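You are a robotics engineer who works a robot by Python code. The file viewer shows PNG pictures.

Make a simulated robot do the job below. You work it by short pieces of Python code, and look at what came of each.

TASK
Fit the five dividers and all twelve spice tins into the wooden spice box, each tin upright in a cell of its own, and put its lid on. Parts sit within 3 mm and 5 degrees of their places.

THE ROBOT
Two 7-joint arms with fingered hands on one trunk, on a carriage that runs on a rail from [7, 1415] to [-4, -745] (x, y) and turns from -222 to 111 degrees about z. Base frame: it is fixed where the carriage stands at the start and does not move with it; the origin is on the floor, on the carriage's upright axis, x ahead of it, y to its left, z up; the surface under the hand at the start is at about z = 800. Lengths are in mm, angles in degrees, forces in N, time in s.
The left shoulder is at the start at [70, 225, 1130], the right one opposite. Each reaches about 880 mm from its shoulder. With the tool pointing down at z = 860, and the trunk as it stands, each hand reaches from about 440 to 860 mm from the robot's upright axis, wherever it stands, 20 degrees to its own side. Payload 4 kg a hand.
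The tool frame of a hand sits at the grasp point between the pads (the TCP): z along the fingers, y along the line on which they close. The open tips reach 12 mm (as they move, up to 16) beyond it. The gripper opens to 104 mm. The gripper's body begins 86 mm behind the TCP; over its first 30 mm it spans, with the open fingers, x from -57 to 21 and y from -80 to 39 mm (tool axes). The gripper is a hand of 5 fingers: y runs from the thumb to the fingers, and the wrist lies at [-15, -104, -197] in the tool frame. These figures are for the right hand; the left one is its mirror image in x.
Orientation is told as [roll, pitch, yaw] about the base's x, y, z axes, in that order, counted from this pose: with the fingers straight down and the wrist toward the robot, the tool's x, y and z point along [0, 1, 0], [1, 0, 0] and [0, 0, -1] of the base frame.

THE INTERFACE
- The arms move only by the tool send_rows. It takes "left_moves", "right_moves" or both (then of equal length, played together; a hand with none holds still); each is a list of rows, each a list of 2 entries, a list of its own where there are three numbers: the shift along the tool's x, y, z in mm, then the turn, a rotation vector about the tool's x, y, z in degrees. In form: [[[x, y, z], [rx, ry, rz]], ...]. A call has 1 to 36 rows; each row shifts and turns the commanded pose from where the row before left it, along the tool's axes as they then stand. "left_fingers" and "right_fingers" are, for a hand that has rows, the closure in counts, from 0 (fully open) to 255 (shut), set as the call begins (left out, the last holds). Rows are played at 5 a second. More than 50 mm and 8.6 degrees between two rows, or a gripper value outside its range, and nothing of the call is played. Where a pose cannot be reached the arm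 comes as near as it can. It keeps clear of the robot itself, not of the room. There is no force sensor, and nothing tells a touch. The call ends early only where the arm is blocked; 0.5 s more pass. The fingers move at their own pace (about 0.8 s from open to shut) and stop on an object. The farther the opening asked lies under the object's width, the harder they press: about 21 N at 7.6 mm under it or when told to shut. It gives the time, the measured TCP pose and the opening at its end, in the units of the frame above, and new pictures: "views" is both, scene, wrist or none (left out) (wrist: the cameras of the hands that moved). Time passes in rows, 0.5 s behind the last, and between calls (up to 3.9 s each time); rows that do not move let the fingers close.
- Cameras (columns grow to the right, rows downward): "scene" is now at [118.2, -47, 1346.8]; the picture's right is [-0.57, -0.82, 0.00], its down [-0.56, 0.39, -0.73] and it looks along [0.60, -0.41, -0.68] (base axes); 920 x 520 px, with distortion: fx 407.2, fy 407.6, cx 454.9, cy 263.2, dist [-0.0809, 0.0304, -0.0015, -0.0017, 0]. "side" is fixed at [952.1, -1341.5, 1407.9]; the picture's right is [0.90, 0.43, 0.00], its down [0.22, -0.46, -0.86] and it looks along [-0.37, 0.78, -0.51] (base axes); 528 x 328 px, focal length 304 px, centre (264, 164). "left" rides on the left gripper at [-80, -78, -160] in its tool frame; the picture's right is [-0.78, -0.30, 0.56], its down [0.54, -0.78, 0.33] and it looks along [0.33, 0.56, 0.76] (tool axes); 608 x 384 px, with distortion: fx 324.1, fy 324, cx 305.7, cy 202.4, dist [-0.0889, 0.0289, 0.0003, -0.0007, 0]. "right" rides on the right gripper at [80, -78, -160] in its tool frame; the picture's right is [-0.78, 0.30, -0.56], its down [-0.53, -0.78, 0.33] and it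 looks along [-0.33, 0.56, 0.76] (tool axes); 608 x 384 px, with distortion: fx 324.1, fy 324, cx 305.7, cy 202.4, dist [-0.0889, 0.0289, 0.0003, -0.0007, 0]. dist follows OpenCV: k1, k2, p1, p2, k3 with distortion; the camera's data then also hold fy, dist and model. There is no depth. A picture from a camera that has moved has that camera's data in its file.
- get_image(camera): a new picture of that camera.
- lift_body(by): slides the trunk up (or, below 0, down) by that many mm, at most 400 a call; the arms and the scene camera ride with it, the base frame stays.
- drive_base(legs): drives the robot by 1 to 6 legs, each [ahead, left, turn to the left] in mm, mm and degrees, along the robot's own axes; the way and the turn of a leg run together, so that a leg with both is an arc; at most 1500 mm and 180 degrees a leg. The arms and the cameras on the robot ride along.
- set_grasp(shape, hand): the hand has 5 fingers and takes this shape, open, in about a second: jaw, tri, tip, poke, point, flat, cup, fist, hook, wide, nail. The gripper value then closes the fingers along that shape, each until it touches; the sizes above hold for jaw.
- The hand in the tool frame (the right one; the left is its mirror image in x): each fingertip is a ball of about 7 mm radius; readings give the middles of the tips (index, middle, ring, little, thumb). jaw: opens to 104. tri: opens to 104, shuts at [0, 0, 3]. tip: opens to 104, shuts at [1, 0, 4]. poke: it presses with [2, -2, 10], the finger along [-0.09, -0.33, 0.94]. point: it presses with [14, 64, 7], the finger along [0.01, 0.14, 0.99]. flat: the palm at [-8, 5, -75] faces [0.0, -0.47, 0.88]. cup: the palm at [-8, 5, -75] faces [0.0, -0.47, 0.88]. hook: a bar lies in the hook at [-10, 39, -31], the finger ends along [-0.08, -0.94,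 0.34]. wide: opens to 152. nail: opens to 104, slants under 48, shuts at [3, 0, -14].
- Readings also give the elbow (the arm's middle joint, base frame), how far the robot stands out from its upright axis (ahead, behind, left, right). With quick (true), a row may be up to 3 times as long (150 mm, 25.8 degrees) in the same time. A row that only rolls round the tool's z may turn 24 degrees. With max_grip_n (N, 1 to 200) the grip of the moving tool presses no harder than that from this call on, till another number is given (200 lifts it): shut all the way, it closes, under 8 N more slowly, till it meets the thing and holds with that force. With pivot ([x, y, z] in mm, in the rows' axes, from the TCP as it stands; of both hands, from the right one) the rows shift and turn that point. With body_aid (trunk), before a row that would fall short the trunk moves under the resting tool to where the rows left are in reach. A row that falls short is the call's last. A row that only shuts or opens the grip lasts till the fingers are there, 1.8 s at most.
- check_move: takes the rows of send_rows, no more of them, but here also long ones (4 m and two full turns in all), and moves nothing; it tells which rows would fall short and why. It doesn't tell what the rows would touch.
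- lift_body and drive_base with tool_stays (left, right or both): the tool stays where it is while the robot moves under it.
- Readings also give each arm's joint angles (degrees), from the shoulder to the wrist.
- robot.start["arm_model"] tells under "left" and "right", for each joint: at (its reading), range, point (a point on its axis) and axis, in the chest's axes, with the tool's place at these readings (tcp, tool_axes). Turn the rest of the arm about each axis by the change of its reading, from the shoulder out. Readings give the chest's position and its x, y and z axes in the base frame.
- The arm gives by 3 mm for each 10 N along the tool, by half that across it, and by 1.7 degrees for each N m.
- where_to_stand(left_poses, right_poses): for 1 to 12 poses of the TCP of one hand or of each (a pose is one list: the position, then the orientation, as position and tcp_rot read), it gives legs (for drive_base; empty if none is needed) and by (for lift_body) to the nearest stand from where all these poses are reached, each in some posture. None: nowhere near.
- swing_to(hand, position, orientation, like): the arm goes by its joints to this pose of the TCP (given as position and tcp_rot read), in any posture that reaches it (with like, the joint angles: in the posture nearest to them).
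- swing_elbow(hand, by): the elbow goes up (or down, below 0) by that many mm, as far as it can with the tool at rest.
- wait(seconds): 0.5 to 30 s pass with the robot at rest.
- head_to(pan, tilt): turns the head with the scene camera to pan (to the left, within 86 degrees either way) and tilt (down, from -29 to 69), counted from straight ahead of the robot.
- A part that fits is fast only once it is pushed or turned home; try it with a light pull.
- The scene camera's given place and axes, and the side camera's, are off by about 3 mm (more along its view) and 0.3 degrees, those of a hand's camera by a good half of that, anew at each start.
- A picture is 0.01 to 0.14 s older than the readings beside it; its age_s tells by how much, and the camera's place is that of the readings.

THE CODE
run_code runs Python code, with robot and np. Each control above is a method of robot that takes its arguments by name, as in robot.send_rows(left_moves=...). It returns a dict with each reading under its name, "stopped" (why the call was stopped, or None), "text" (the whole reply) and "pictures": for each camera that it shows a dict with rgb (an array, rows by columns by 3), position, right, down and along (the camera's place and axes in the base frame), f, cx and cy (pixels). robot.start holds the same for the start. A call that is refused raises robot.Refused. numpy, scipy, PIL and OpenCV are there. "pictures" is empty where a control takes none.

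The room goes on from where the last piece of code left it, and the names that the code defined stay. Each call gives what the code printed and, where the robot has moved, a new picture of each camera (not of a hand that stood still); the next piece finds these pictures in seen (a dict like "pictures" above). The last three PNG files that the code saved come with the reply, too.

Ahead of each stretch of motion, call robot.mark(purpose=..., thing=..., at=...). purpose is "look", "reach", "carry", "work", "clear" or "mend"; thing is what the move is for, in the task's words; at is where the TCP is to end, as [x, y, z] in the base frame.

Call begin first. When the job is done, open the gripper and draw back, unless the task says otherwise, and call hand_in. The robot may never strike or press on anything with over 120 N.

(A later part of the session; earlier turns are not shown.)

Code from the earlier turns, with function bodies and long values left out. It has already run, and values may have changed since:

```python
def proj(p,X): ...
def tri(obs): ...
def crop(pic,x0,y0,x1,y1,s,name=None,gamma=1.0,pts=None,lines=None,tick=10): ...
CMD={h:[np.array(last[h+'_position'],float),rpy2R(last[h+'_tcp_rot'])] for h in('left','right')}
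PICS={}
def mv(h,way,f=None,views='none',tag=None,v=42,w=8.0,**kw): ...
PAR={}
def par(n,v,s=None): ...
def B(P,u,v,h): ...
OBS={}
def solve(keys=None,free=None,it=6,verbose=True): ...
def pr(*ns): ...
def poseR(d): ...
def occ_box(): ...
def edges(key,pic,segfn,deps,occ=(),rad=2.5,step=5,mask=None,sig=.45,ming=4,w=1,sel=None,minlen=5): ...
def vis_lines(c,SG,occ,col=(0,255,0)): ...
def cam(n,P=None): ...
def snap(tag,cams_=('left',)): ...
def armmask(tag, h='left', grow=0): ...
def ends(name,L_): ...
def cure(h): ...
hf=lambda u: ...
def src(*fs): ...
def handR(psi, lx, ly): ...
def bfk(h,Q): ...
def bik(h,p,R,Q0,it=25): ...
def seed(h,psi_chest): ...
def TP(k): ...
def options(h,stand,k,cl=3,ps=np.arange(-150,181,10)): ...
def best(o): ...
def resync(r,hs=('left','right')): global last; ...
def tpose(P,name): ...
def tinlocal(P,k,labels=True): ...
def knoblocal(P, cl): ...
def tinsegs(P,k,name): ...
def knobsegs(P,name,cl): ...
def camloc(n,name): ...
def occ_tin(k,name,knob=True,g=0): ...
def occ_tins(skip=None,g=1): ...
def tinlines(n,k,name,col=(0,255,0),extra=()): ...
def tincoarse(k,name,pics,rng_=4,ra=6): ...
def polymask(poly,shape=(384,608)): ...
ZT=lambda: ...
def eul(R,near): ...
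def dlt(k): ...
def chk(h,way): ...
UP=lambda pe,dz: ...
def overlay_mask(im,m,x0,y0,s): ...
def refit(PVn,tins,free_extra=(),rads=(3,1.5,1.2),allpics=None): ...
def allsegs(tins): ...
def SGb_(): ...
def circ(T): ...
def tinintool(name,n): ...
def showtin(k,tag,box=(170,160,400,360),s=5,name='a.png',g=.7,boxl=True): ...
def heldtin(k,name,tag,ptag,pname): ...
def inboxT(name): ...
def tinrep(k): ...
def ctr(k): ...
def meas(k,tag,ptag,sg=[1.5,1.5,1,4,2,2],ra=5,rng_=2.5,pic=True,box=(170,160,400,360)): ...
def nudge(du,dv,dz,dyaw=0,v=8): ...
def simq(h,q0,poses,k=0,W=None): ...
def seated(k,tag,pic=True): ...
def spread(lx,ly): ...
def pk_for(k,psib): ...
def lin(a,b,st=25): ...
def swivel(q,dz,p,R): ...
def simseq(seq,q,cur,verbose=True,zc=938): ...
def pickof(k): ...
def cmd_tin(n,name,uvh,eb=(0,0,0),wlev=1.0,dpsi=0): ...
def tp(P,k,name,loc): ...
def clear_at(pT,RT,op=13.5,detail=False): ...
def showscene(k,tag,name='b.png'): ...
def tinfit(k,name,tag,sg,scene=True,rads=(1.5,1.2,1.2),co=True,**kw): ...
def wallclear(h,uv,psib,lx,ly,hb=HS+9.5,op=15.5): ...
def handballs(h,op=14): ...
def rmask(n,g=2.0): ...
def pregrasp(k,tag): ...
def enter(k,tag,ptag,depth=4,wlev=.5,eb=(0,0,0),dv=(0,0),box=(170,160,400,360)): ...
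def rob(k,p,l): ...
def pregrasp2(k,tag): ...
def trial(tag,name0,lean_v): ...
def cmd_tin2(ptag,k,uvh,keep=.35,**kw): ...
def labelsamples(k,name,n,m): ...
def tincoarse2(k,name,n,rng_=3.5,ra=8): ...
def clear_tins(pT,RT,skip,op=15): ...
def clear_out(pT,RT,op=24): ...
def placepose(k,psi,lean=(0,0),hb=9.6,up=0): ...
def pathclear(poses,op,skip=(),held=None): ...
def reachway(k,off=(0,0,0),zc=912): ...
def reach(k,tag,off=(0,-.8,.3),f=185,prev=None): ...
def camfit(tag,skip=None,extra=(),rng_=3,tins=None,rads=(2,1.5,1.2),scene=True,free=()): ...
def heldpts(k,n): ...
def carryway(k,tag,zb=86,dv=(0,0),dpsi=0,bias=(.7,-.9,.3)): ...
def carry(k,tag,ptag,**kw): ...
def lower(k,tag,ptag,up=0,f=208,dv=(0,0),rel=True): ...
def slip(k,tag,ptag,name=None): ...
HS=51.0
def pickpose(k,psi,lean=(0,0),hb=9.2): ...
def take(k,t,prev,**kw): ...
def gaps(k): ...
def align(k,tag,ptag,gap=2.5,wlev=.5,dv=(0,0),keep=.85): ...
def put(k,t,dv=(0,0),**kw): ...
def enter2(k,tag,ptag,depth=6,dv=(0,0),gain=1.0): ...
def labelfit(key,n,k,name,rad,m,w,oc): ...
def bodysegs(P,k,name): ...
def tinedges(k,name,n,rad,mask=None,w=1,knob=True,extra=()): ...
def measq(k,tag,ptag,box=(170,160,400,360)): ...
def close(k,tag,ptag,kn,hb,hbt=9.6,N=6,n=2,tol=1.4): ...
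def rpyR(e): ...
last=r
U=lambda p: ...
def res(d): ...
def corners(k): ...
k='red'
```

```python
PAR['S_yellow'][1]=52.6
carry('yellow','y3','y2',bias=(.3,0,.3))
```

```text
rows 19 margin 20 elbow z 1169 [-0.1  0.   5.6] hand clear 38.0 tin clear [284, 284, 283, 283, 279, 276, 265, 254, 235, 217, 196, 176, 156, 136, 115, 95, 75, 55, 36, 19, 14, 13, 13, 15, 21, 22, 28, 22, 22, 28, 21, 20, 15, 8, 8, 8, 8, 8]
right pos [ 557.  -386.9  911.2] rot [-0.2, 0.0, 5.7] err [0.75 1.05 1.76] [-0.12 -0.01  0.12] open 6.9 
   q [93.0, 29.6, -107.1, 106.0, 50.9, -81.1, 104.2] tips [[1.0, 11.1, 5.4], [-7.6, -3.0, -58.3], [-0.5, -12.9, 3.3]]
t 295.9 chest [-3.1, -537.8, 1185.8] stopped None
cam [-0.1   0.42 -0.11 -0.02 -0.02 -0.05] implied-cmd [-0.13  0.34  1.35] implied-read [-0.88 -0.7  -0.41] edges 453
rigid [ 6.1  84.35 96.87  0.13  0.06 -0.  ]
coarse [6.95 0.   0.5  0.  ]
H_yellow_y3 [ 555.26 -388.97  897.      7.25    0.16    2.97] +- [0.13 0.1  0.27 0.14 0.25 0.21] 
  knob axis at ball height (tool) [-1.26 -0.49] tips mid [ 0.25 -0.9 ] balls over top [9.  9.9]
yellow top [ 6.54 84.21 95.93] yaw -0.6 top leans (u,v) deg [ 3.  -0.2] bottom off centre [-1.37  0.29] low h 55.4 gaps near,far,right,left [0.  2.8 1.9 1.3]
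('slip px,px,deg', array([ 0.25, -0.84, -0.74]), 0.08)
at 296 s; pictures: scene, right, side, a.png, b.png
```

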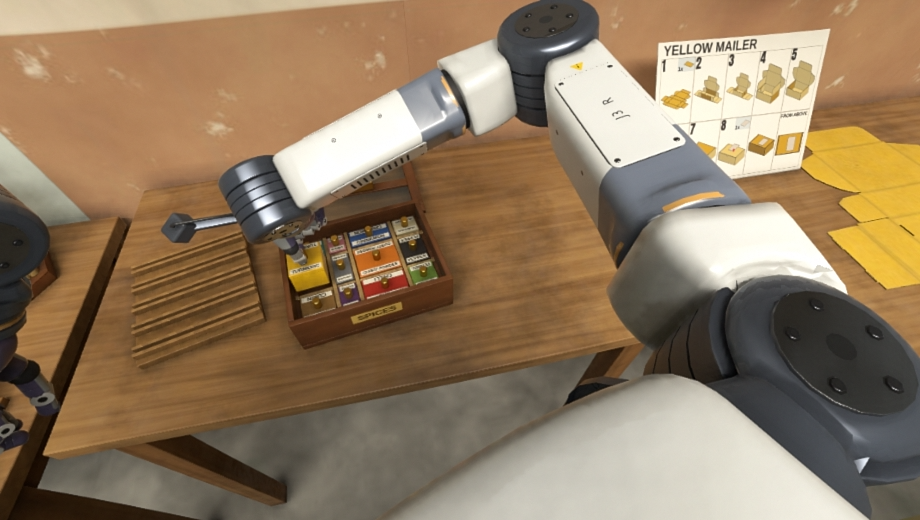

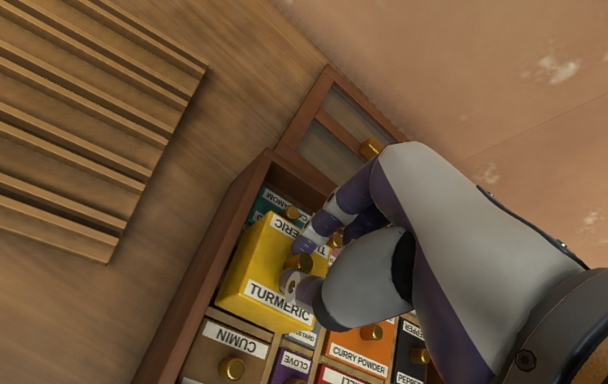

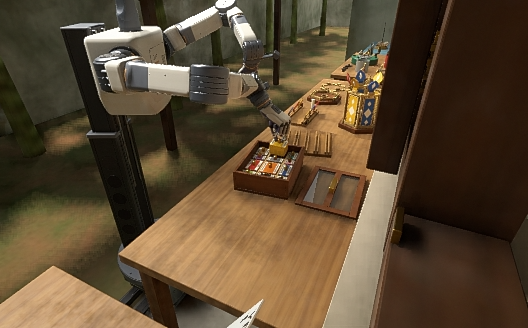

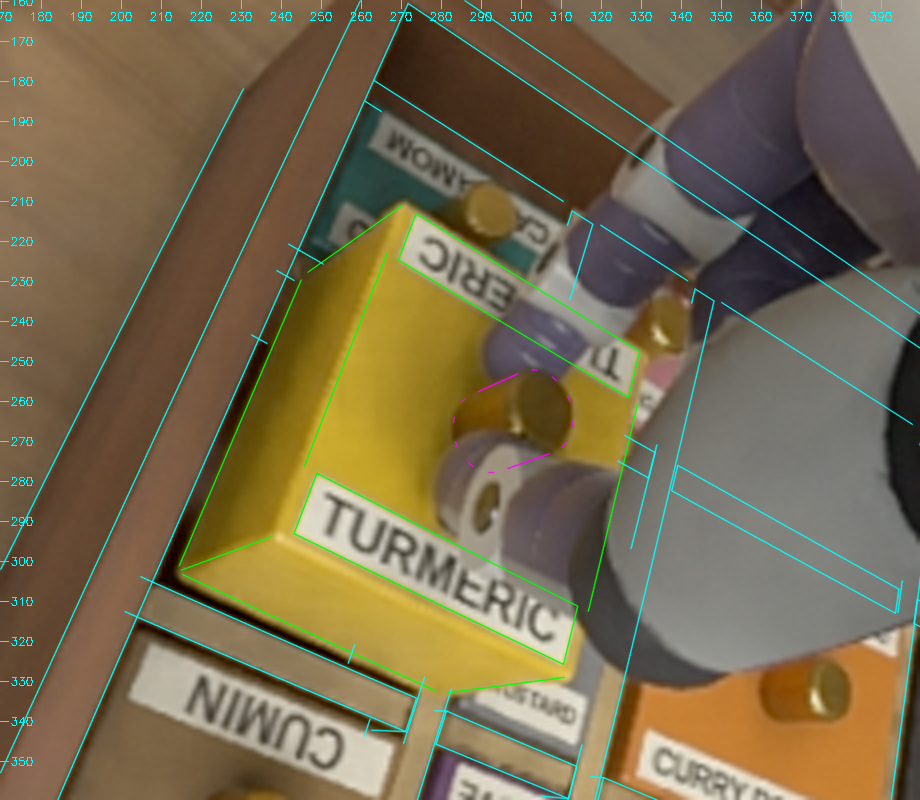

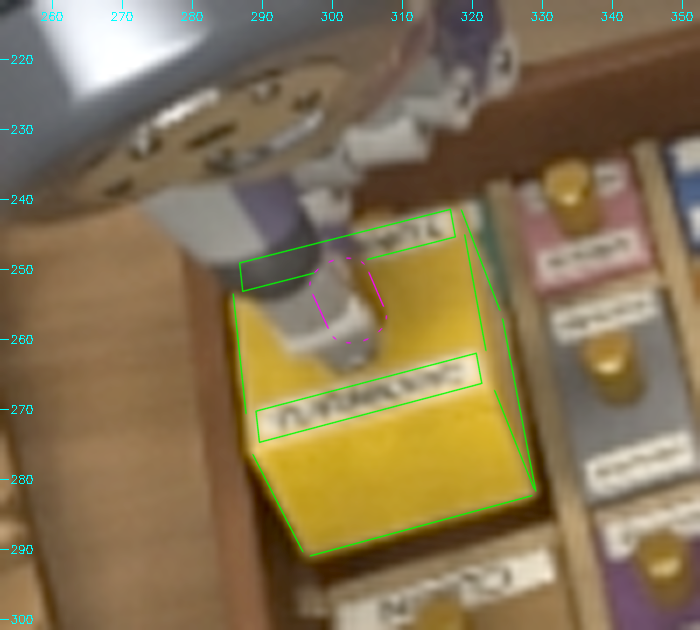

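```python
big=align('yellow','y4','y3',wlev=.8); print(big); corners('yellow')
```

```text
step [-0.8 -0.2 -8.3] [-0.1 -2.4  0.6]
right pos [ 556.5 -388.1  902.6] rot [-0.3, -2.2, 6.1] err [1.05 0.08 1.51] [-0.18  0.16 -0.11] open 6.9 
   q [91.9, 29.2, -108.3, 106.8, 47.3, -81.5, 106.0] tips [[1.0, 11.1, 5.4], [-7.6, -3.0, -58.3], [-0.5, -12.9, 3.3]]
t 297.0 chest [-3.1, -538.0, 1185.8] stopped None
('slip px,px,deg', array([ 0.01,  0.02, -0.05]), 0.011)
cam [-0.15  0.38  0.19 -0.   -0.03 -0.05] implied-cmd [0.16 0.44 0.88] implied-read [-0.9   0.36 -0.62] edges 435
rigid [ 6.57 84.1  87.1  -0.14  0.73 -0.02]
coarse [7.83 0.   0.   0.  ]
H_yellow_y4 [ 555.24 -389.08  888.3     7.71   -0.26    0.82] +- [0.13 0.1  0.25 0.15 0.31 0.2 ] 
  knob axis at ball height (tool) [-1.22 -0.54] tips mid [ 0.25 -0.9 ] balls over top [8.9 9.7]
yellow top [ 6.51 84.1  87.24] yaw -0.2 top leans (u,v) deg [0.8 0.3] bottom off centre [ 0.05 -0.12] low h 47.7 gaps near,far,right,left [1.6 1.5 1.7 2. ]
0.025
[[-23.3  57.7  48.6]
 [-23.1 110.3  48.3]
 [ 35.   57.5  47.7]
 [ 35.2 110.1  47.5]]
(-24.9, 36.7) (55.8, 112.3)
at 297 s; pictures: scene, right, side, a.png, b.png
```

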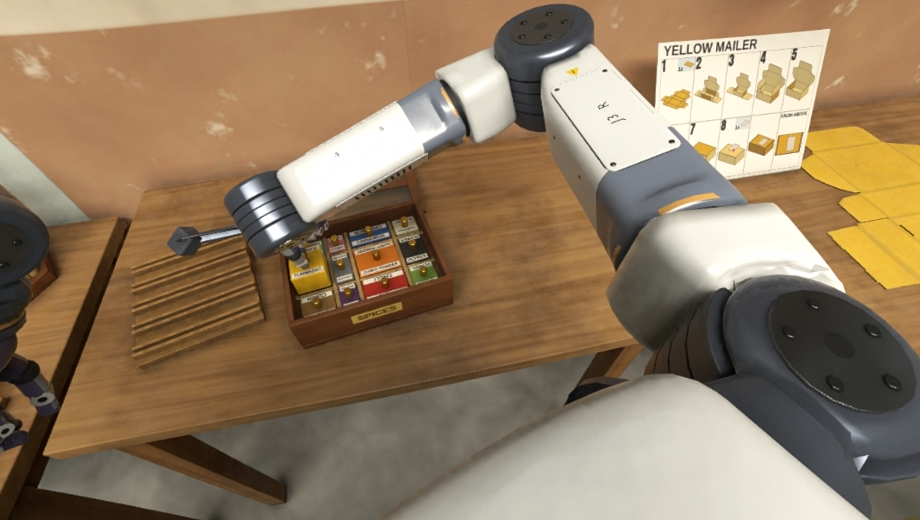

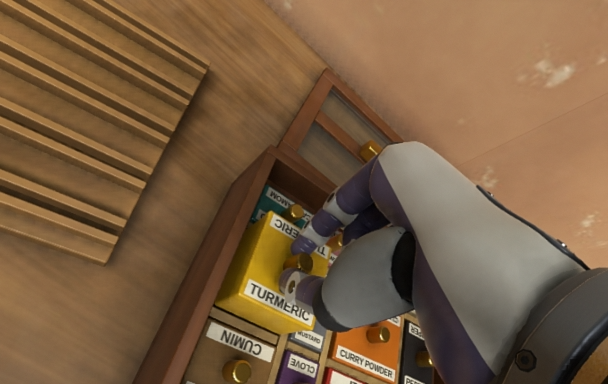

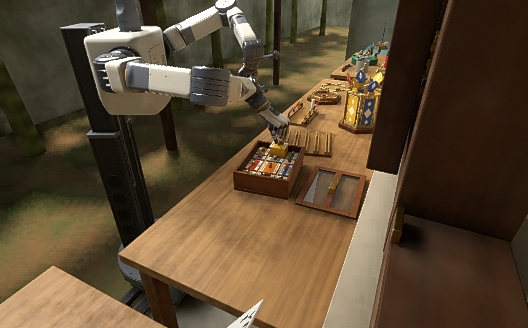

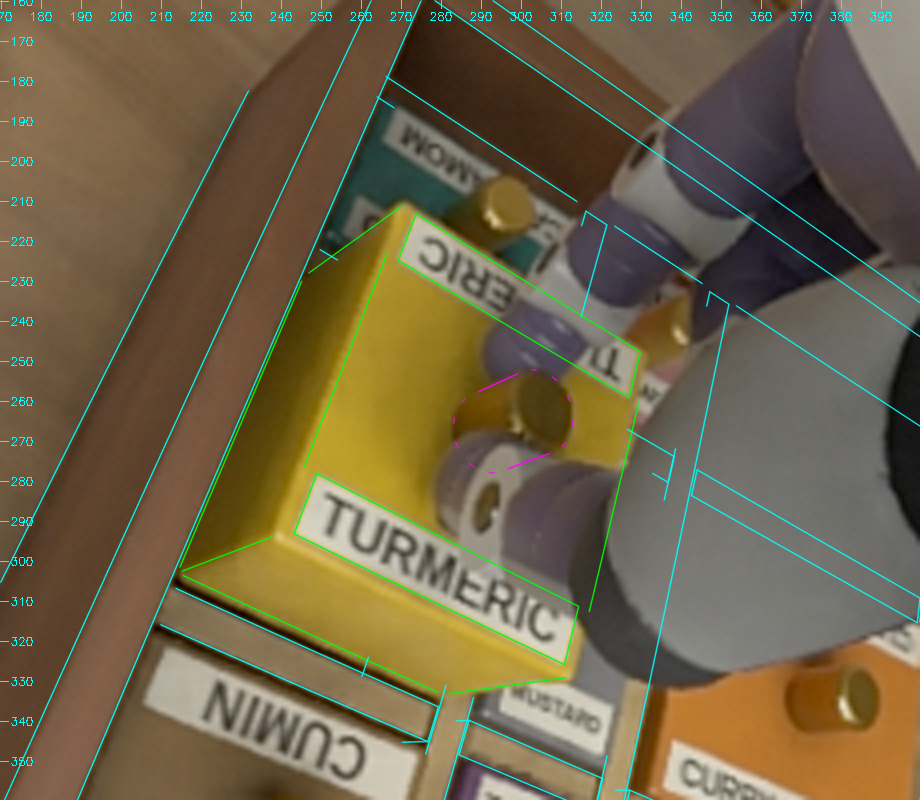

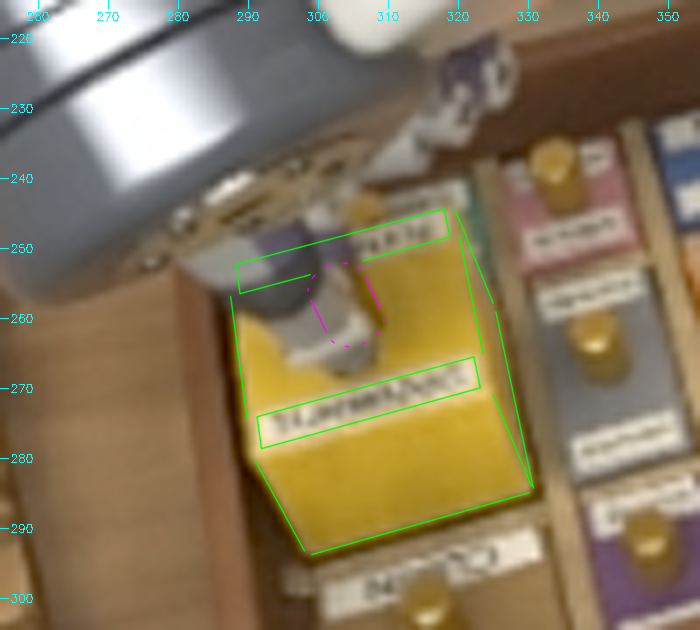

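```python
k='yellow'
mv('right',[(CMD['right'][0]+[0,0,-6.5],cure('right'),3)]); snap('y5',['scene','right']); s_=slip(k,'y5','y4'); print(s_); meas(k,'y5','y4',sg=[1.5,1.5,1.5,3,3,3],ra=3,rng_=1.5); showscene(k,'y5'); corners(k)
```

```text
right pos [ 556.9 -387.2  895.5] rot [-0.4, -2.0, 6.1] err [1.45 0.98 0.91] [-0.3   0.35 -0.12] open 6.9 
   q [91.2, 29.0, -108.5, 106.5, 46.5, -81.3, 106.4] tips [[1.0, 11.1, 5.4], [-7.6, -3.0, -58.3], [-0.5, -12.9, 3.3]]
t 298.0 chest [-3.2, -538.0, 1185.8] stopped None
('slip px,px,deg', array([ 0.01, -0.  , -0.03]), 0.012)
cam [ 0.06  0.52 -0.36  0.01 -0.02 -0.01] implied-cmd [-0.07  0.65  0.85] implied-read [-1.52 -0.33 -0.06] edges 428
rigid [ 6.29 84.34 80.71 -0.18  0.91  0.29]
coarse [7.84 0.   0.5  0.  ]
H_yellow_y5 [ 554.86 -388.78  881.93    7.68   -0.17    1.21] +- [0.16 0.12 0.32 0.15 0.33 0.25] 
  knob axis at ball height (tool) [-1.13 -0.62] tips mid [ 0.25 -0.9 ] balls over top [8.8 9.5]
yellow top [ 6.18 84.45 80.87] yaw -0.2 top leans (u,v) deg [1.2 0.2] bottom off centre [-0.55  0.29] low h 41.2 gaps near,far,right,left [1.  2.1 2.1 1.6]
[[-23.9  58.1  42.4]
 [-23.7 110.7  42.2]
 [ 34.4  57.9  41.1]
 [ 34.6 110.5  41. ]]
(-24.9, 36.7) (55.8, 112.3)
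at 298 s; pictures: scene, right, side, a.png, b.png
```

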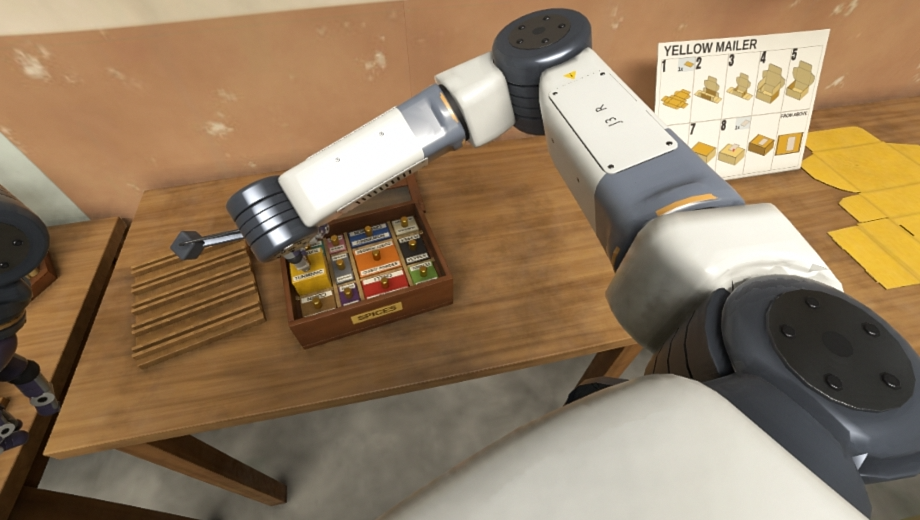

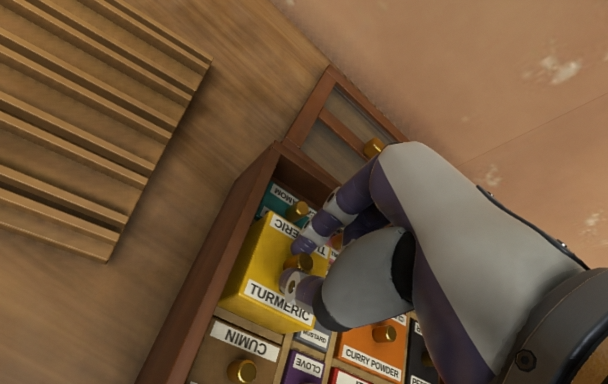

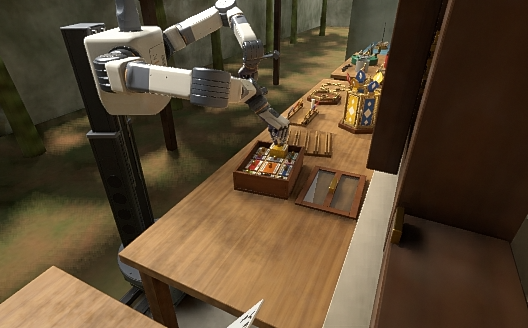

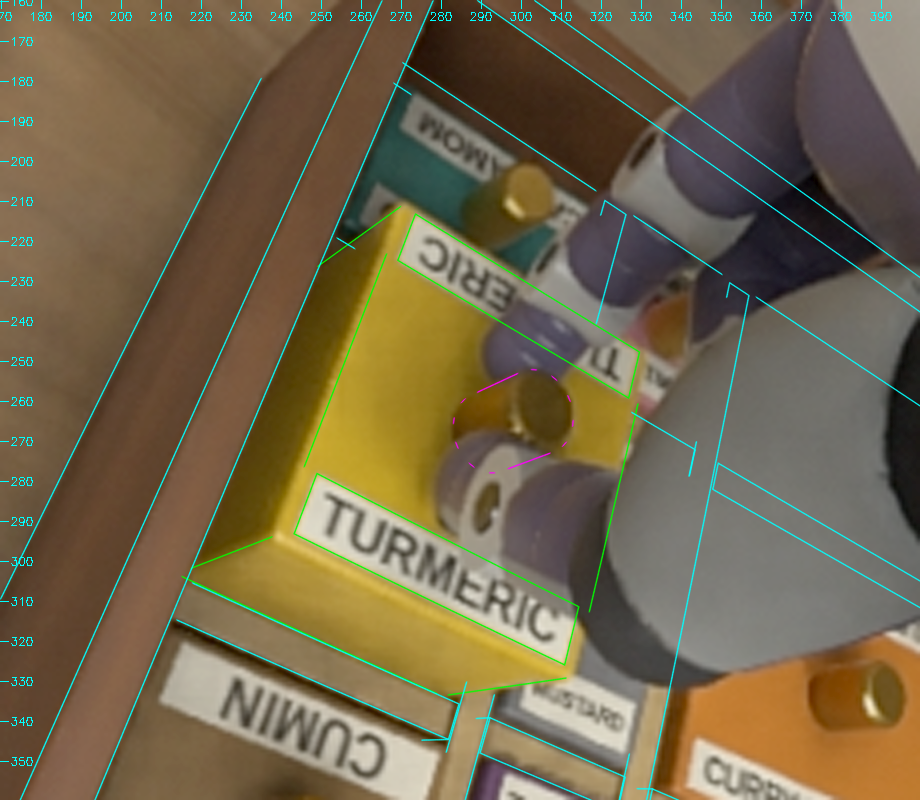

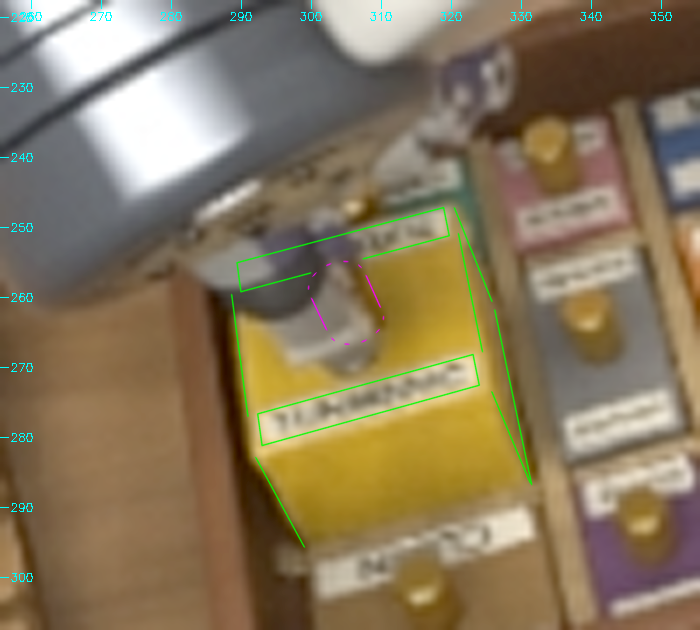

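```python
lower('yellow','y6','y5',f=200,up=.2)
```

```text
step [  0.1  -0.2 -29.7] wall (np.float64(22.9), [2.0, 20.0, -14.0]) (np.float64(22.8), [1.0, -29.0, -18.0])
right pos [ 555.3 -388.7  864.6] rot [0.2, -2.4, 6.0] err [-0.27 -0.3  -0.33] [ 0.34  0.01 -0.19] open 6.9 
   q [88.0, 28.5, -110.4, 105.0, 42.6, -79.1, 108.6] tips [[1.0, 11.1, 5.4], [-7.6, -3.0, -58.3], [-0.5, -12.9, 3.3]]
t 299.2 chest [-3.9, -538.4, 1187.9] stopped None
('slip px,px,deg', array([ 0.1 , -0.01,  0.58]), 0.035)
cam [-0.39  0.49 -0.59 -0.03  0.05 -0.05] implied-cmd [-0.9   0.22  0.29] implied-read [-0.62  0.52  0.62] edges 411
rigid [ 5.45 84.01 50.63 -0.17  0.97 -0.28]
coarse [7.87 0.   0.   0.  ]
H_yellow_y6 [ 554.69 -389.59  851.06    7.78    0.33   -0.46] +- [0.25 0.18 0.48 0.21 0.53 0.39] 
  knob axis at ball height (tool) [-1.46 -0.39] tips mid [ 0.25 -0.9 ] balls over top [ 9.1 10.4]
yellow top [ 5.89 83.68 50.  ] yaw -0.1 top leans (u,v) deg [-0.5 -0.3] bottom off centre [ 0.3  -0.15] low h 10.6 gaps near,far,right,left [1.9 1.3 1.7 2. ]
right pos [ 555.2 -388.6  864.9] rot [0.1, -2.3, 6.2] err [-0.37 -0.2  -0.03] [0.23 0.1  0.  ] open 25.5 
   q [88.0, 28.5, -110.3, 105.1, 42.7, -79.2, 108.5] tips [[-1.0, 19.3, 4.1], [-9.0, -4.2, -49.7], [0.0, -18.8, 2.6]]
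t 300.5 chest [-3.9, -538.3, 1187.9] stopped None
cam [-0.53  0.51 -0.7  -0.05  0.04  0.  ] implied-cmd [-1.13  0.43  0.47] implied-read [-0.76  0.62  0.5 ] edges 414
coarse [ 8.05 -1.    0.   -1.  ]
P_yellow [ 554.9  -389.85  850.06    8.03    0.36   -1.12] +- [0.27 0.18 0.51 0.21 0.47 0.38] 
  knob axis at ball height (tool) [-2.   -0.12] tips mid [-0.5   0.25] balls over top [11.6 12.3]
yellow top [ 6.06 83.39 49.  ] yaw 0.2 top leans (u,v) deg [-1.1 -0.4] bottom off centre [ 0.93 -0.42] low h 9.3 gaps near,far,right,left [2.5 0.7 1.5 2.3]
at 301 s; pictures: scene, right, side, a.png
```

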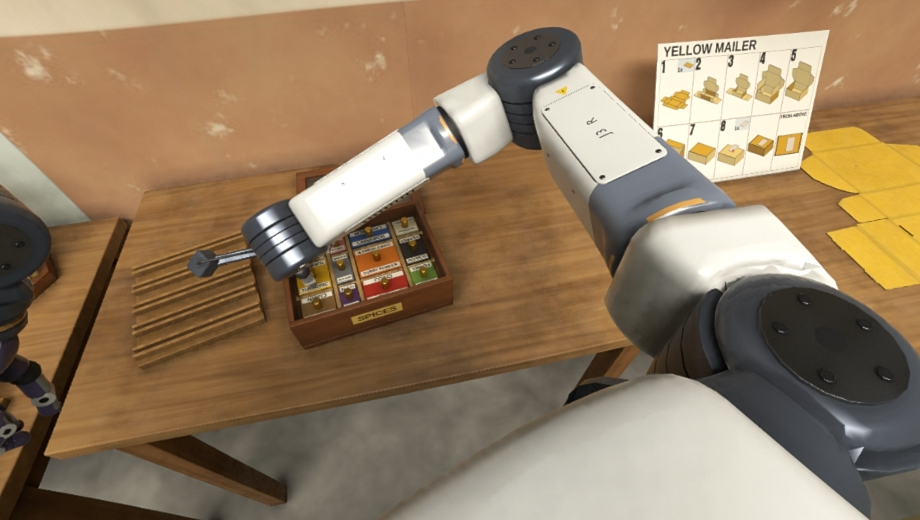

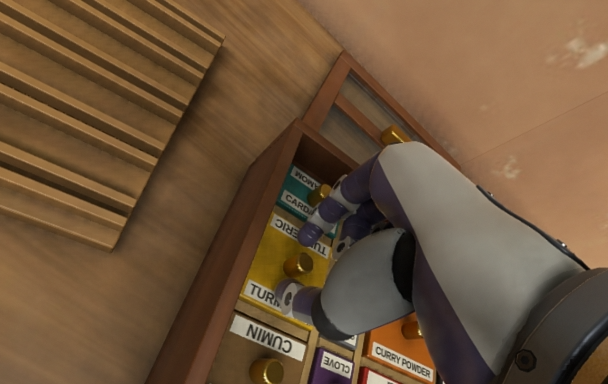

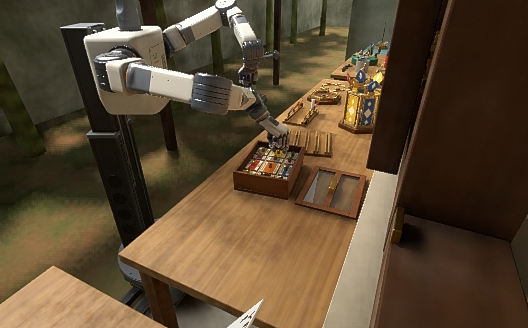

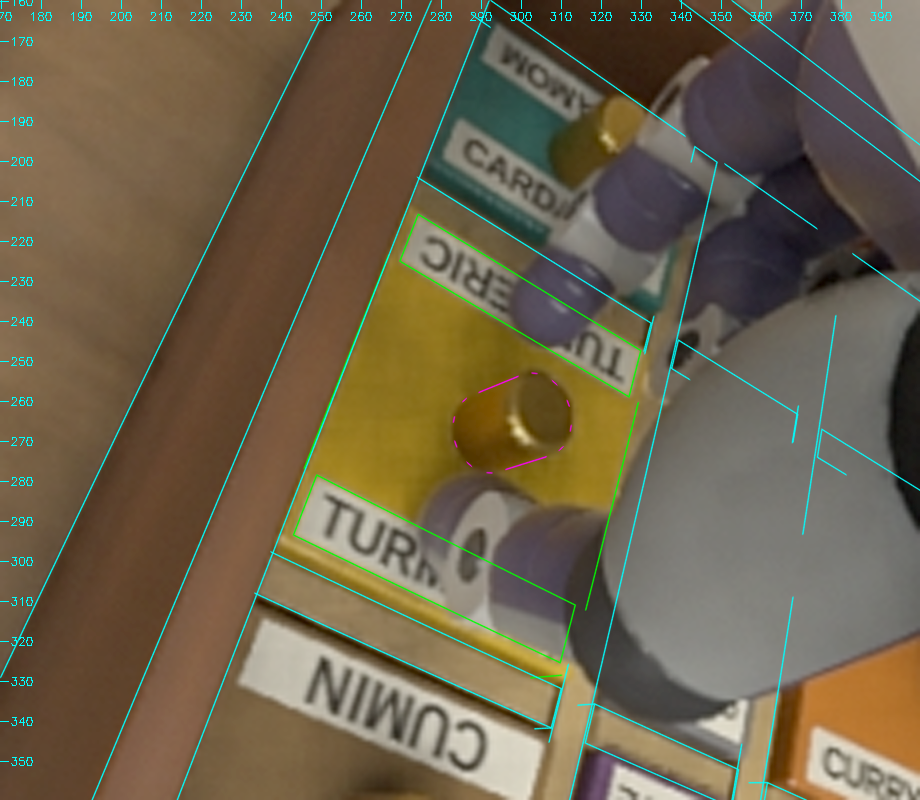

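```python
def lidcrop(n,s=None,name=None,lines=None,pts=None,gamma=.7,m=10,ctr_=None,half=(100,132),zs=(801,835),size=900):
    c=cam(n); cx,cy=ctr_ or (795,-480)
    X=np.array([[cx+a*half[0],cy+b*half[1],z] for a in np.linspace(-1,1,5) for b in np.linspace(-1,1,5) for z in zs]); uv=proj(c,X); H,W=c['rgb'].shape[:2]
    x0,y0=np.maximum(uv.min(0)-m,0).astype(int); x1,y1=np.minimum(uv.max(0)+m,[W,H]).astype(int)
    s=s or max(1,int(size/max(x1-x0,y1-y0))); print(n,(x0,y0,x1,y1),s)
    return crop(c,x0,y0,x1,y1,s,name,gamma=gamma,lines=lines,pts=pts)
print([n for n in PICS if n.endswith(':right')])
lidcrop('g0:right',name='a.png'); lidcrop('y2:scene',name='b.png'); lidcrop('m2:right',name='c.png');
```

```text
['s0:right', 's1:right', 'g0:right', 'g1:right', 'Tg1:right', 'g2:right', 'Tg2:right', 'g3:right', 'g3b:right', 'Tg3b:right', 'g4:right', 'Tg4:right', 'g5:right', 'Tg5:right', 'g6:right', 'Tg6:right', 'g7:right', 'Tg7:right', 'k1:right', 'Tk1:right', 'k2:right', 'Tk2:right', 'k3:right', 'Tk3:right', 'k3b:right', 'Tk3b:right', 'k4:right', 'Tk4:right', 'k4b:right', 'Tk4b:right', 'k5:right', 'Tk5:right', 'k6:right', 'Tk6:right', 'k7:right', 'Tk7:right', 'k8:right', 'k9:right', 'Tk9:right', 'o1:right', 'To1:right', 'o2:right', 'To2:right', 'o3:right', 'To3:right', 'o4:right', 'To4:right', 'o5:right', 'To5:right', 'o5b:right', 'To5b:right', 'o6:right', 'To6:right', 'o7:right', 'To7:right', 'o8:right', 'To8:right', 'o9:right', 'To9:right', 'oA:right', 'ToA:right', 'oB:right', 'ToB:right', 'p1:right', 'Tp1:right', 'p2:right', 'Tp2:right', 'p3:right', 'Tp3:right', 'p4:right', 'Tp4:right', 'p5:right', 'Tp5:right', 'p6:right', 'Tp6:right', 'p6r:right', 'Tp6r:right', 'q1:right', 'Tq1:right', 'q2:right', 'Tq2:right', 'q3:right', 'Tq3:right', 'q4:right', 'Tq4:right', 'q5:right',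 'Tq5:right', 'q6:right', 'Tq6:right', 't1:right', 'Tt1:right', 't2:right', 'Tt2:right', 't2b:right', 'Tt2b:right', 't3:right', 'Tt3:right', 't4:right', 'Tt4:right', 't5:right', 'Tt5:right', 't6:right', 'Tt6:right', 't6r:right', 'Tt6r:right', 'b1:right', 'Tb1:right', 'b2:right', 'Tb2:right', 'b3:right', 'Tb3:right', 'b4:right', 'Tb4:right', 'b5:right', 'Tb5:right', 'b6:right', 'Tb6:right', 'b6r:right', 'Tb6r:right', 'w1:right', 'Tw1:right', 'w2:right', 'Tw2:right', 'w3:right', 'Tw3:right', 'w4:right', 'Tw4:right', 'w5:right', 'Tw5:right', 'w6:right', 'Tw6:right', 'w6r:right', 'Tw6r:right', 'n1:right', 'Tn1:right', 'n2:right', 'Tn2:right', 'n3:right', 'Tn3:right', 'n4:right', 'Tn4:right', 'n5:right', 'Tn5:right', 'n6:right', 'Tn6:right', 'n6r:right', 'Tn6r:right', 'm1:right', 'Tm1:right', 'm2:right', 'Tm2:right', 'm2b:right', 'Tm2b:right', 'm2c:right', 'm2d:right', 'Tm2c:right', 'Tm2d:right', 'm3:right', 'Tm3:right', 'm4:right', 'Tm4:right', 'm5:right', 'Tm5:right', 'm6:right', 'Tm6:right', 'm6r:right', 'Tm6r:right', 'r0:right', 'r1:right', 'Tr1:right', 'r2:right', 'Tr2:right', 'r3:right', 'Tr3:right', 'r4:right', 'Tr4:right', 'r5:right', 'Tr5:right', 'r6:right', 'Tr6:right', 'r7:right', 'Tr7:right', 'r8:right', 'Tr8:right', 'r9:right', 'Tr9:right', 'r9r:right', 'Tr9r:right', 'y1:right', 'Ty1:right', 'y2:right', 'Ty2:right', 'y3:right', 'Ty3:right', 'y4:right', 'Ty4:right', 'y5:right', 'Ty5:right', 'y6:right', 'Ty6:right', 'y6r:right', 'Ty6r:right']
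g0:right (np.int64(58), np.int64(0), np.int64(254), np.int64(165)) 4
y2:scene (np.int64(281), np.int64(132), np.int64(440), np.int64(246)) 5
m2:right (np.int64(213), np.int64(0), np.int64(398), np.int64(125)) 4
at 301 s; pictures: a.png, b.png, c.png
```

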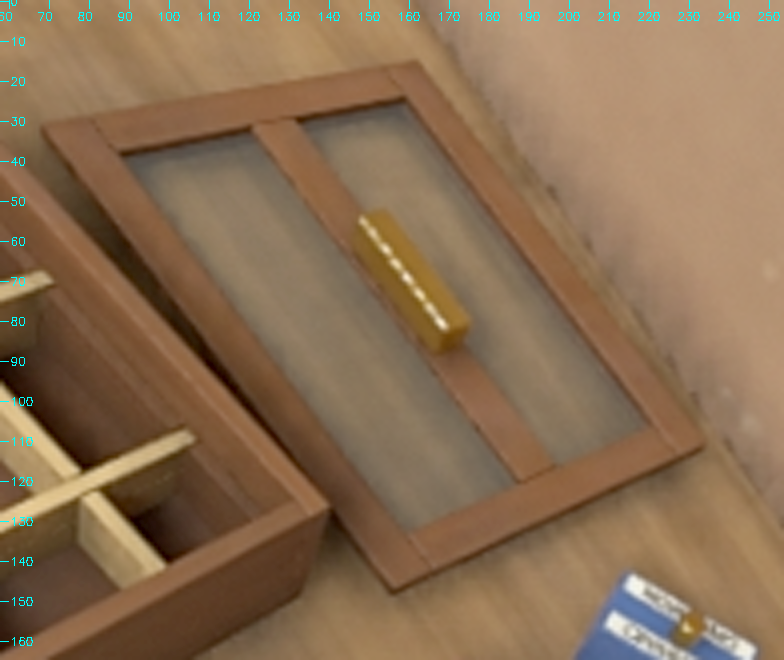

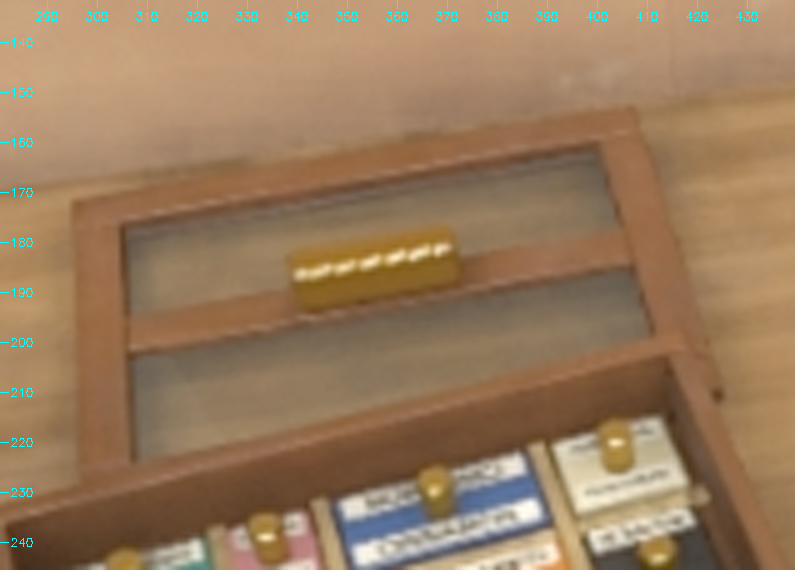

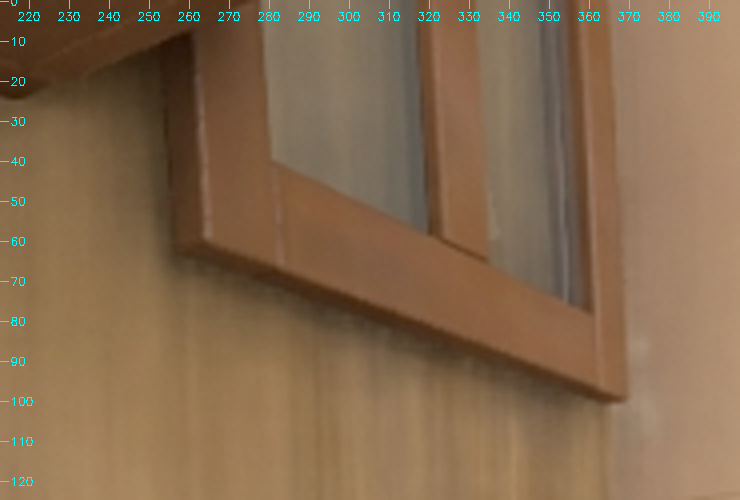

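```python
lidcrop('b1:right',name='a.png',gamma=.55); lidcrop('w2:right',name='b.png',gamma=.55); lidcrop('k3:right',name='c.png',gamma=.55);
print([n for n in PICS if not n.endswith(':right')][:200])
```

```text
b1:right (np.int64(197), np.int64(0), np.int64(419), np.int64(273)) 3
w2:right (np.int64(412), np.int64(0), np.int64(574), np.int64(187)) 4
k3:right (np.int64(177), np.int64(7), np.int64(430), np.int64(268)) 3
['a0:scene', 'a0:left', 's0:scene', 's0:left', 's0:side', 's1:scene', 's1:left', 'a1:left', 'a1:scene', 'Ta0:left', 'Ta1:left', 'a2:left', 'a3:left', 'a3:scene', 'Ta2:left', 'Ta3:left', 'a4:left', 'a4:scene', 'Ta4:left', 'a5:left', 'a5:scene', 'Ta5:left', 'a6:left', 'a6:scene', 'Ta6:left', 'a7:left', 'a8:left', 'b1:left', 'b1:scene', 'Tb1:left', 'b2:left', 'Tb2:left', 'b3:left', 'b3:scene', 'Tb3:left', 'b4:left', 'b4:scene', 'Tb4:left', 'b5:left', 'b5:scene', 'Tb5:left', 'b6:left', 'b6:scene', 'Tb6:left', 'b7:left', 'b7:scene', 'Tb7:left', 'b8:left', 'b8:scene', 'Tb8:left', 'b9:left', 'b9:scene', 'Tb9:left', 'c1:left', 'c1:scene', 'Tc1:left', 'c2:left', 'Tc2:left', 'c3:left', 'c3:scene', 'Tc3:left', 'c4:left', 'c4:scene', 'Tc4:left', 'c5:left', 'c5:scene', 'Tc5:left', 'c6:left', 'c6:scene', 'Tc6:left', 'd1:left', 'd1:scene', 'Td1:left', 'd2:left', 'Td2:left', 'd3:left', 'd3:scene', 'Td3:left', 'd4:left', 'd4:scene', 'Td4:left', 'd5:left', 'd5:scene', 'Td5:left', 'd6:left', 'd6:scene', 'Td6:left', 'd7:left', 'd7:scene', 'Td7:left', 'd8:left', 'd8:scene', 'Td8:left', 'd9:left', 'd9:scene', 'Td9:left', 'dA1:left', 'dA1:scene', 'TdA1:left', 'dA2:left', 'dA2:scene', 'TdA2:left', 'dA3:left', 'dA3:scene', 'TdA3:left', 'e1:left', 'e1:scene', 'Te1:left', 'e2:left', 'Te2:left', 'e3:left', 'e3:scene', 'Te3:left', 'eA1:left', 'eA1:scene', 'TeA1:left', 'eA2:left', 'eA2:scene',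 'TeA2:left', 'eB:left', 'eB:scene', 'TeB:left', 'eC:left', 'eC:scene', 'TeC:left', 'eD:left', 'eD:scene', 'TeD:left', 'eE:scene', 'eE:left', 'TeE:left', 'f0:scene', 'f0:left', 'g0:scene', 'g0:side', 'g1:scene', 'g2:scene', 'g3:scene', 'g3b:scene', 'g4:scene', 'g5:scene', 'g6:scene', 'g7:scene', 'k1:scene', 'k2:scene', 'k3:scene', 'k3b:scene', 'k3b:side', 'k4:scene', 'k4b:scene', 'k5:scene', 'k6:scene', 'k7:scene', 'k8:scene', 'k9:scene', 'o1:scene', 'o2:scene', 'o3:scene', 'o4:scene', 'o5:scene', 'o5b:scene', 'o5b:side', 'o6:scene', 'o7:scene', 'o8:scene', 'o9:scene', 'oA:scene', 'oB:scene', 'p1:scene', 'p2:scene', 'p3:scene', 'p4:scene', 'p5:scene', 'p6:scene', 'p6r:scene', 'q1:scene', 'q2:scene', 'q3:scene', 'q4:scene', 'q5:scene', 'q6:scene', 't1:scene', 't2:scene', 't2b:scene', 't3:scene', 't4:scene', 't5:scene', 't6:scene', 't6r:scene', 'b2:scene', 'b6r:scene', 'w1:scene', 'w2:scene', 'w3:scene', 'w4:scene', 'w5:scene', 'w6:scene', 'w6r:scene', 'n1:scene', 'n2:scene']
at 301 s; pictures: a.png, b.png, c.png
```

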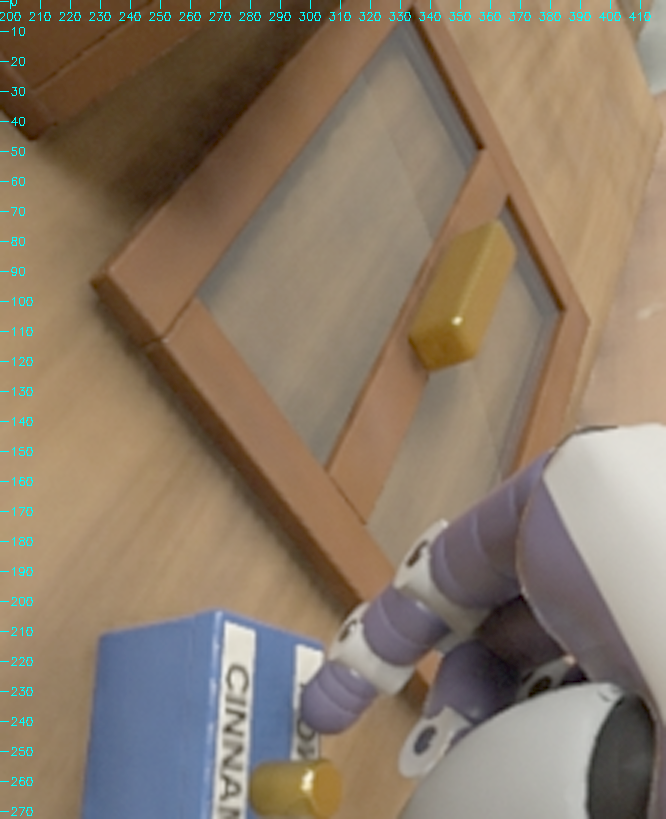

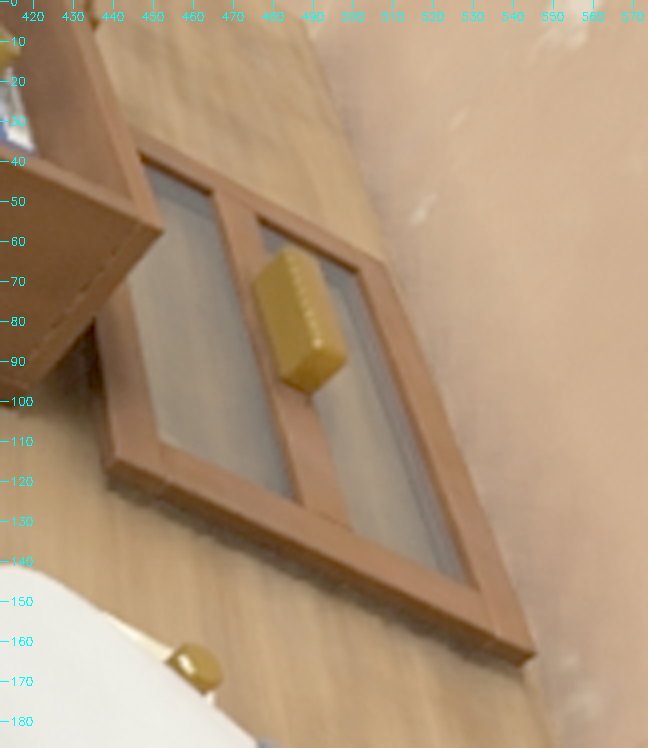

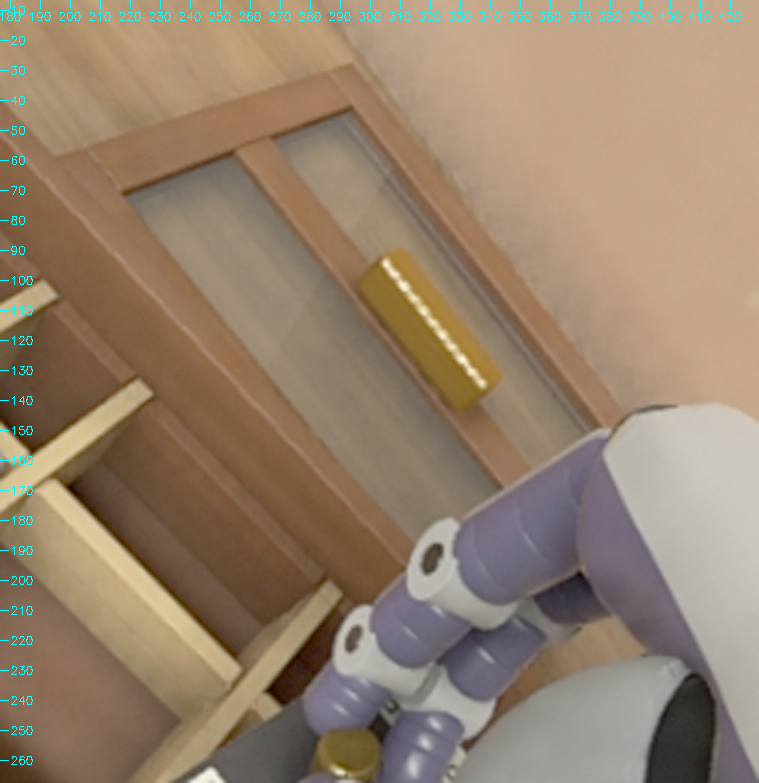

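```python
def cp(x0,y0,s): return lambda p:(np.array(p,float)+.5)/s-.5+[x0,y0]
g=cp(58,0,4); b=cp(197,0,3); w_=cp(412,0,4); k3=cp(177,7,3); m2=cp(213,0,4); sc=cp(281,132,5)
C={n:cam(n) for n in['g0:right','b1:right','w2:right','k3:right','m2:right','y2:scene']}
pts={'near-right top':[('g0:right',g((392,588))),('b1:right',b((106,277))),('w2:right',w_((117,456))),('m2:right',m2((208,238)))],
'far-right top':[('g0:right',g((704,443))),('w2:right',w_((534,652))),('m2:right',m2((626,397))),('y2:scene',sc((634,108)))],
'far-left top':[('g0:right',g((416,61))),('w2:right',w_((385,259))),('k3:right',k3((351,64))),('y2:scene',sc((72,203))),('b1:right',b((588,305)))],
'near-right bottom':[('b1:right',b((91,281))),('w2:right',w_((108,473))),('m2:right',m2((176,252)))],
'inner far-left':[('g0:right',g((408,98))),('w2:right',w_((358,267))),('k3:right',k3((353,107))),('y2:scene',sc((122,224))),('b1:right',b((564,306)))],
'inner near-right':[('g0:right',g((410,531))),('b1:right',b((198,297))),('w2:right',w_((160,440))),('m2:right',m2((271,160)))],
'handle top near-right':[('g0:right',g((446,328))),('b1:right',b((457,321))),('w2:right',w_((320,350))),('k3:right',k3((486,388))),('y2:scene',sc((452,246)))],
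'handle top near-left':[('g0:right',g((361,216))),('w2:right',w_((286,250))),('k3:right',k3((383,258))),('y2:scene',sc((294,274)))],
'handle bottom near-right':[('b1:right',b((409,341))),('w2:right',w_((283,384))),('y2:scene',sc((459,278)))]}
for nm,o in pts.items():
    X,e=tri([(C[n],uv) for n,uv in o]); print(nm,X.round(1),np.abs(e).max())
print(PAR['zt'],PAR['bd'])
```

```text
near-right top [ 703.5 -602.5  812.4] 1.1
far-right top [ 891.4 -594.   812.8] 0.3
far-left top [ 876.9 -344.2  815.5] 2.8
near-right bottom [ 703.6 -603.4  806.5] 1.3
inner far-left [ 860.8 -364.3  812.9] 1.0
inner near-right [ 723.7 -581.5  812.8] 0.7
handle top near-right [ 788.5 -505.   832.8] 1.6
handle top near-left [ 785.8 -439.7  832.2] 0.5
handle bottom near-right [ 788.8 -505.3  814.7] 0.7
[801.06] [ 86.92 117.99   8.73  73.5   45.03   5.72   9.04]
at 301 s; pictures: none, as the robot has not moved
```

```python
par('L0',[791,-473.5,812.7,2.7,0,0],[10,10,3,3,.05,.05]); par('Ld',[94.5,126,74,105.5,6.5,9,8.5,35,20],3)
def LX(P,name,X): d=P[name]; return np.array(X,float)@poseR(d).T+d[:3]
def rectL(a,b,z): c_=[(-a,-b,z),(a,-b,z),(a,b,z),(-a,b,z)]; return [(c_[i],c_[(i+1)%4]) for i in range(4)]
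def lidloc(P,cl):
    a,b,ai,bi,t,wb,hw,hl,hh=P['Ld']; S=rectL(a,b,0)+rectL(ai,bi,0)+rectL(a,b,-t)+[((s*wb,-bi,-.3),(s*wb,bi,-.3)) for s in(-1,1)]
    # handle: outline only (its edges are rounded)
    H=[]; face={'x+':cl[0]>hw,'x-':cl[0]<-hw,'y+':cl[1]>hl,'y-':cl[1]<-hl}; r=.5
    for s,f in((1,'x+'),(-1,'x-')): H.append(((s*hw,-hl+3,0),(s*hw,hl-3,0)) if face[f] else ((s*(hw-r),-hl+3,hh-r),(s*(hw-r),hl-3,hh-r)))
    for s,f in((1,'y+'),(-1,'y-')): H.append(((-hw+2,s*hl,0),(hw-2,s*hl,0)) if face[f] else ((-hw+2,s*(hl-r),hh-r),(hw-2,s*(hl-r),hh-r)))
    for sx,fx in((1,'x+'),(-1,'x-')):
        for sy,fy in((1,'y+'),(-1,'y-')):
            if face[fx]!=face[fy]: H.append(((sx*(hw-r),sy*(hl-r),2),(sx*(hw-r),sy*(hl-r),hh-2)))
    return np.array(S+H,float)
def lidcl(n,name): d=PAR[name]; return poseR(d).T@(cam(n)['position']-d[:3])
def lidsegs(P,name,cl): S=lidloc(P,cl); return LX(P,name,S.reshape(-1,3)).reshape(-1,2,3)
def occ_lid(name,g=0,handle=True):
    a,b,ai,bi,t,wb,hw,hl,hh=PAR['Ld']; d=PAR[name]; o,R=d[:3],poseR(d); e=.4
    bs=[(o,R,np.array([-a+e,-b+e,-t+e]),np.array([a-e,b-e,-.8]))]
    if handle: bs.append((o,R,np.array([-hw+1.2,-hl+1.2,.5]),np.array([hw-1.2,hl-1.2,hh-1.2])))
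    return bs
def lidmask(n):
    if n.endswith('scene'): return armmask(n.split(':')[0],'right',6)
    m=rmask(n,4); return m
def lidedges(n,name,rad,mask=None,w=1,occ=None):
    cl=lidcl(n,name); oc=(occ_box() if occ is None else occ)+occ_lid(name)
    oc=[(o,R,lo-[1.5,1.5,0],hi+[1.5,1.5,1.5]) for o,R,lo,hi in oc[:-2]]+oc[-2:]
    return edges(('lid',name,n),n,lambda P:lidsegs(P,name,cl),[name,'Ld'],oc,rad,mask=lidmask(n) if mask is None else mask,w=w,step=4,minlen=3)
LP=['g0:right','b1:right','w2:right','k3:right','m2:right','y2:scene','n3:right','n4:right','n1:right','r3:right','y3:right','y6r:right','r0:right','m1:scene','w2:scene','k8:right','t3:right']
for rad in (3,2.2,1.6,1.3):
    for n in LP: lidedges(n,'L0',rad,w=.6 if 'scene' in n else 1)
    solve([x for x in OBS if x[0]=='lid'],free=['L0','Ld'],it=3)
pr('L0','Ld')
def showlid(n,name,fn,**kw):
    d=PAR[name]; return lidcrop(n,name=fn,lines=vis_lines(cam(n),lidsegs(PAR,name,lidcl(n,name)),occ_box()+occ_lid(name)),ctr_=d[:2],zs=(d[2]-12,d[2]+22),**kw)
showlid('b1:right','L0','a.png'); showlid('w2:right','L0','b.png'); showlid('n4:right','L0','c.png');
```

```text
median |r| 0.7439454963936565 n 3004
median |r| 0.6350262232175061 n 3078
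median |r| 0.6138334981960918 n 3070
median |r| 0.605366103699412 n 3061
L0 [ 792.8  -472.4   812.78    2.53   -0.03   -0.01] +- [0.1  0.06 0.08 0.04 0.03 0.04]
Ld [ 95.75 126.42  74.76 106.09   7.72  11.22   8.62  34.29  21.81] +- [0.12 0.08 0.12 0.09 0.21 0.1  0.13 0.12 0.15]
Traceback (most recent call last):
  File "code209", line 35, in <module>
    showlid('b1:right','L0','a.png'); showlid('w2:right','L0','b.png'); showlid('n4:right','L0','c.png');
    ~~~~~~~^^^^^^^^^^^^^^^^^^^^^^^^^
  File "code209", line 34, in showlid
    d=PAR[name]; return lidcrop(n,name=fn,lines=vis_lines(cam(n),lidsegs(PAR,name,lidcl(n,name)),occ_box()+occ_lid(name)),ctr_=d[:2],zs=(d[2]-12,d[2]+22),**kw)
                        ~~~~~~~^^^^^^^^^^^^^^^^^^^^^^^^^^^^^^^^^^^^^^^^^^^^^^^^^^^^^^^^^^^^^^^^^^^^^^^^^^^^^^^^^^^^^^^^^^^^^^^^^^^^^^^^^^^^^^^^^^^^^^^^^^^^^^^^
  File "code205", line 2, in lidcrop
    c=cam(n); cx,cy=ctr_ or (795,-480)
                    ^^^^^^^^^^^^^^^^^^
ValueError: The truth value of an array with more than one element is ambiguous. Use a.any() or a.all()
at 301 s; pictures: none, as the robot has not moved
```

```python
def showlid(n,name,fn,**kw):
    d=PAR[name]; return lidcrop(n,name=fn,lines=vis_lines(cam(n),lidsegs(PAR,name,lidcl(n,name)),occ_box()+occ_lid(name)),ctr_=tuple(d[:2]),zs=(d[2]-12,d[2]+22),**kw)
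showlid('b1:right','L0','a.png',size=1100); showlid('w2:right','L0','b.png',size=1100); showlid('n4:right','L0','c.png',size=1100);
```

```text
b1:right (np.int64(201), np.int64(0), np.int64(419), np.int64(265)) 4
w2:right (np.int64(410), np.int64(0), np.int64(571), np.int64(182)) 6
n4:right (np.int64(251), np.int64(0), np.int64(492), np.int64(233)) 4
at 301 s; pictures: a.png, b.png, c.png
```

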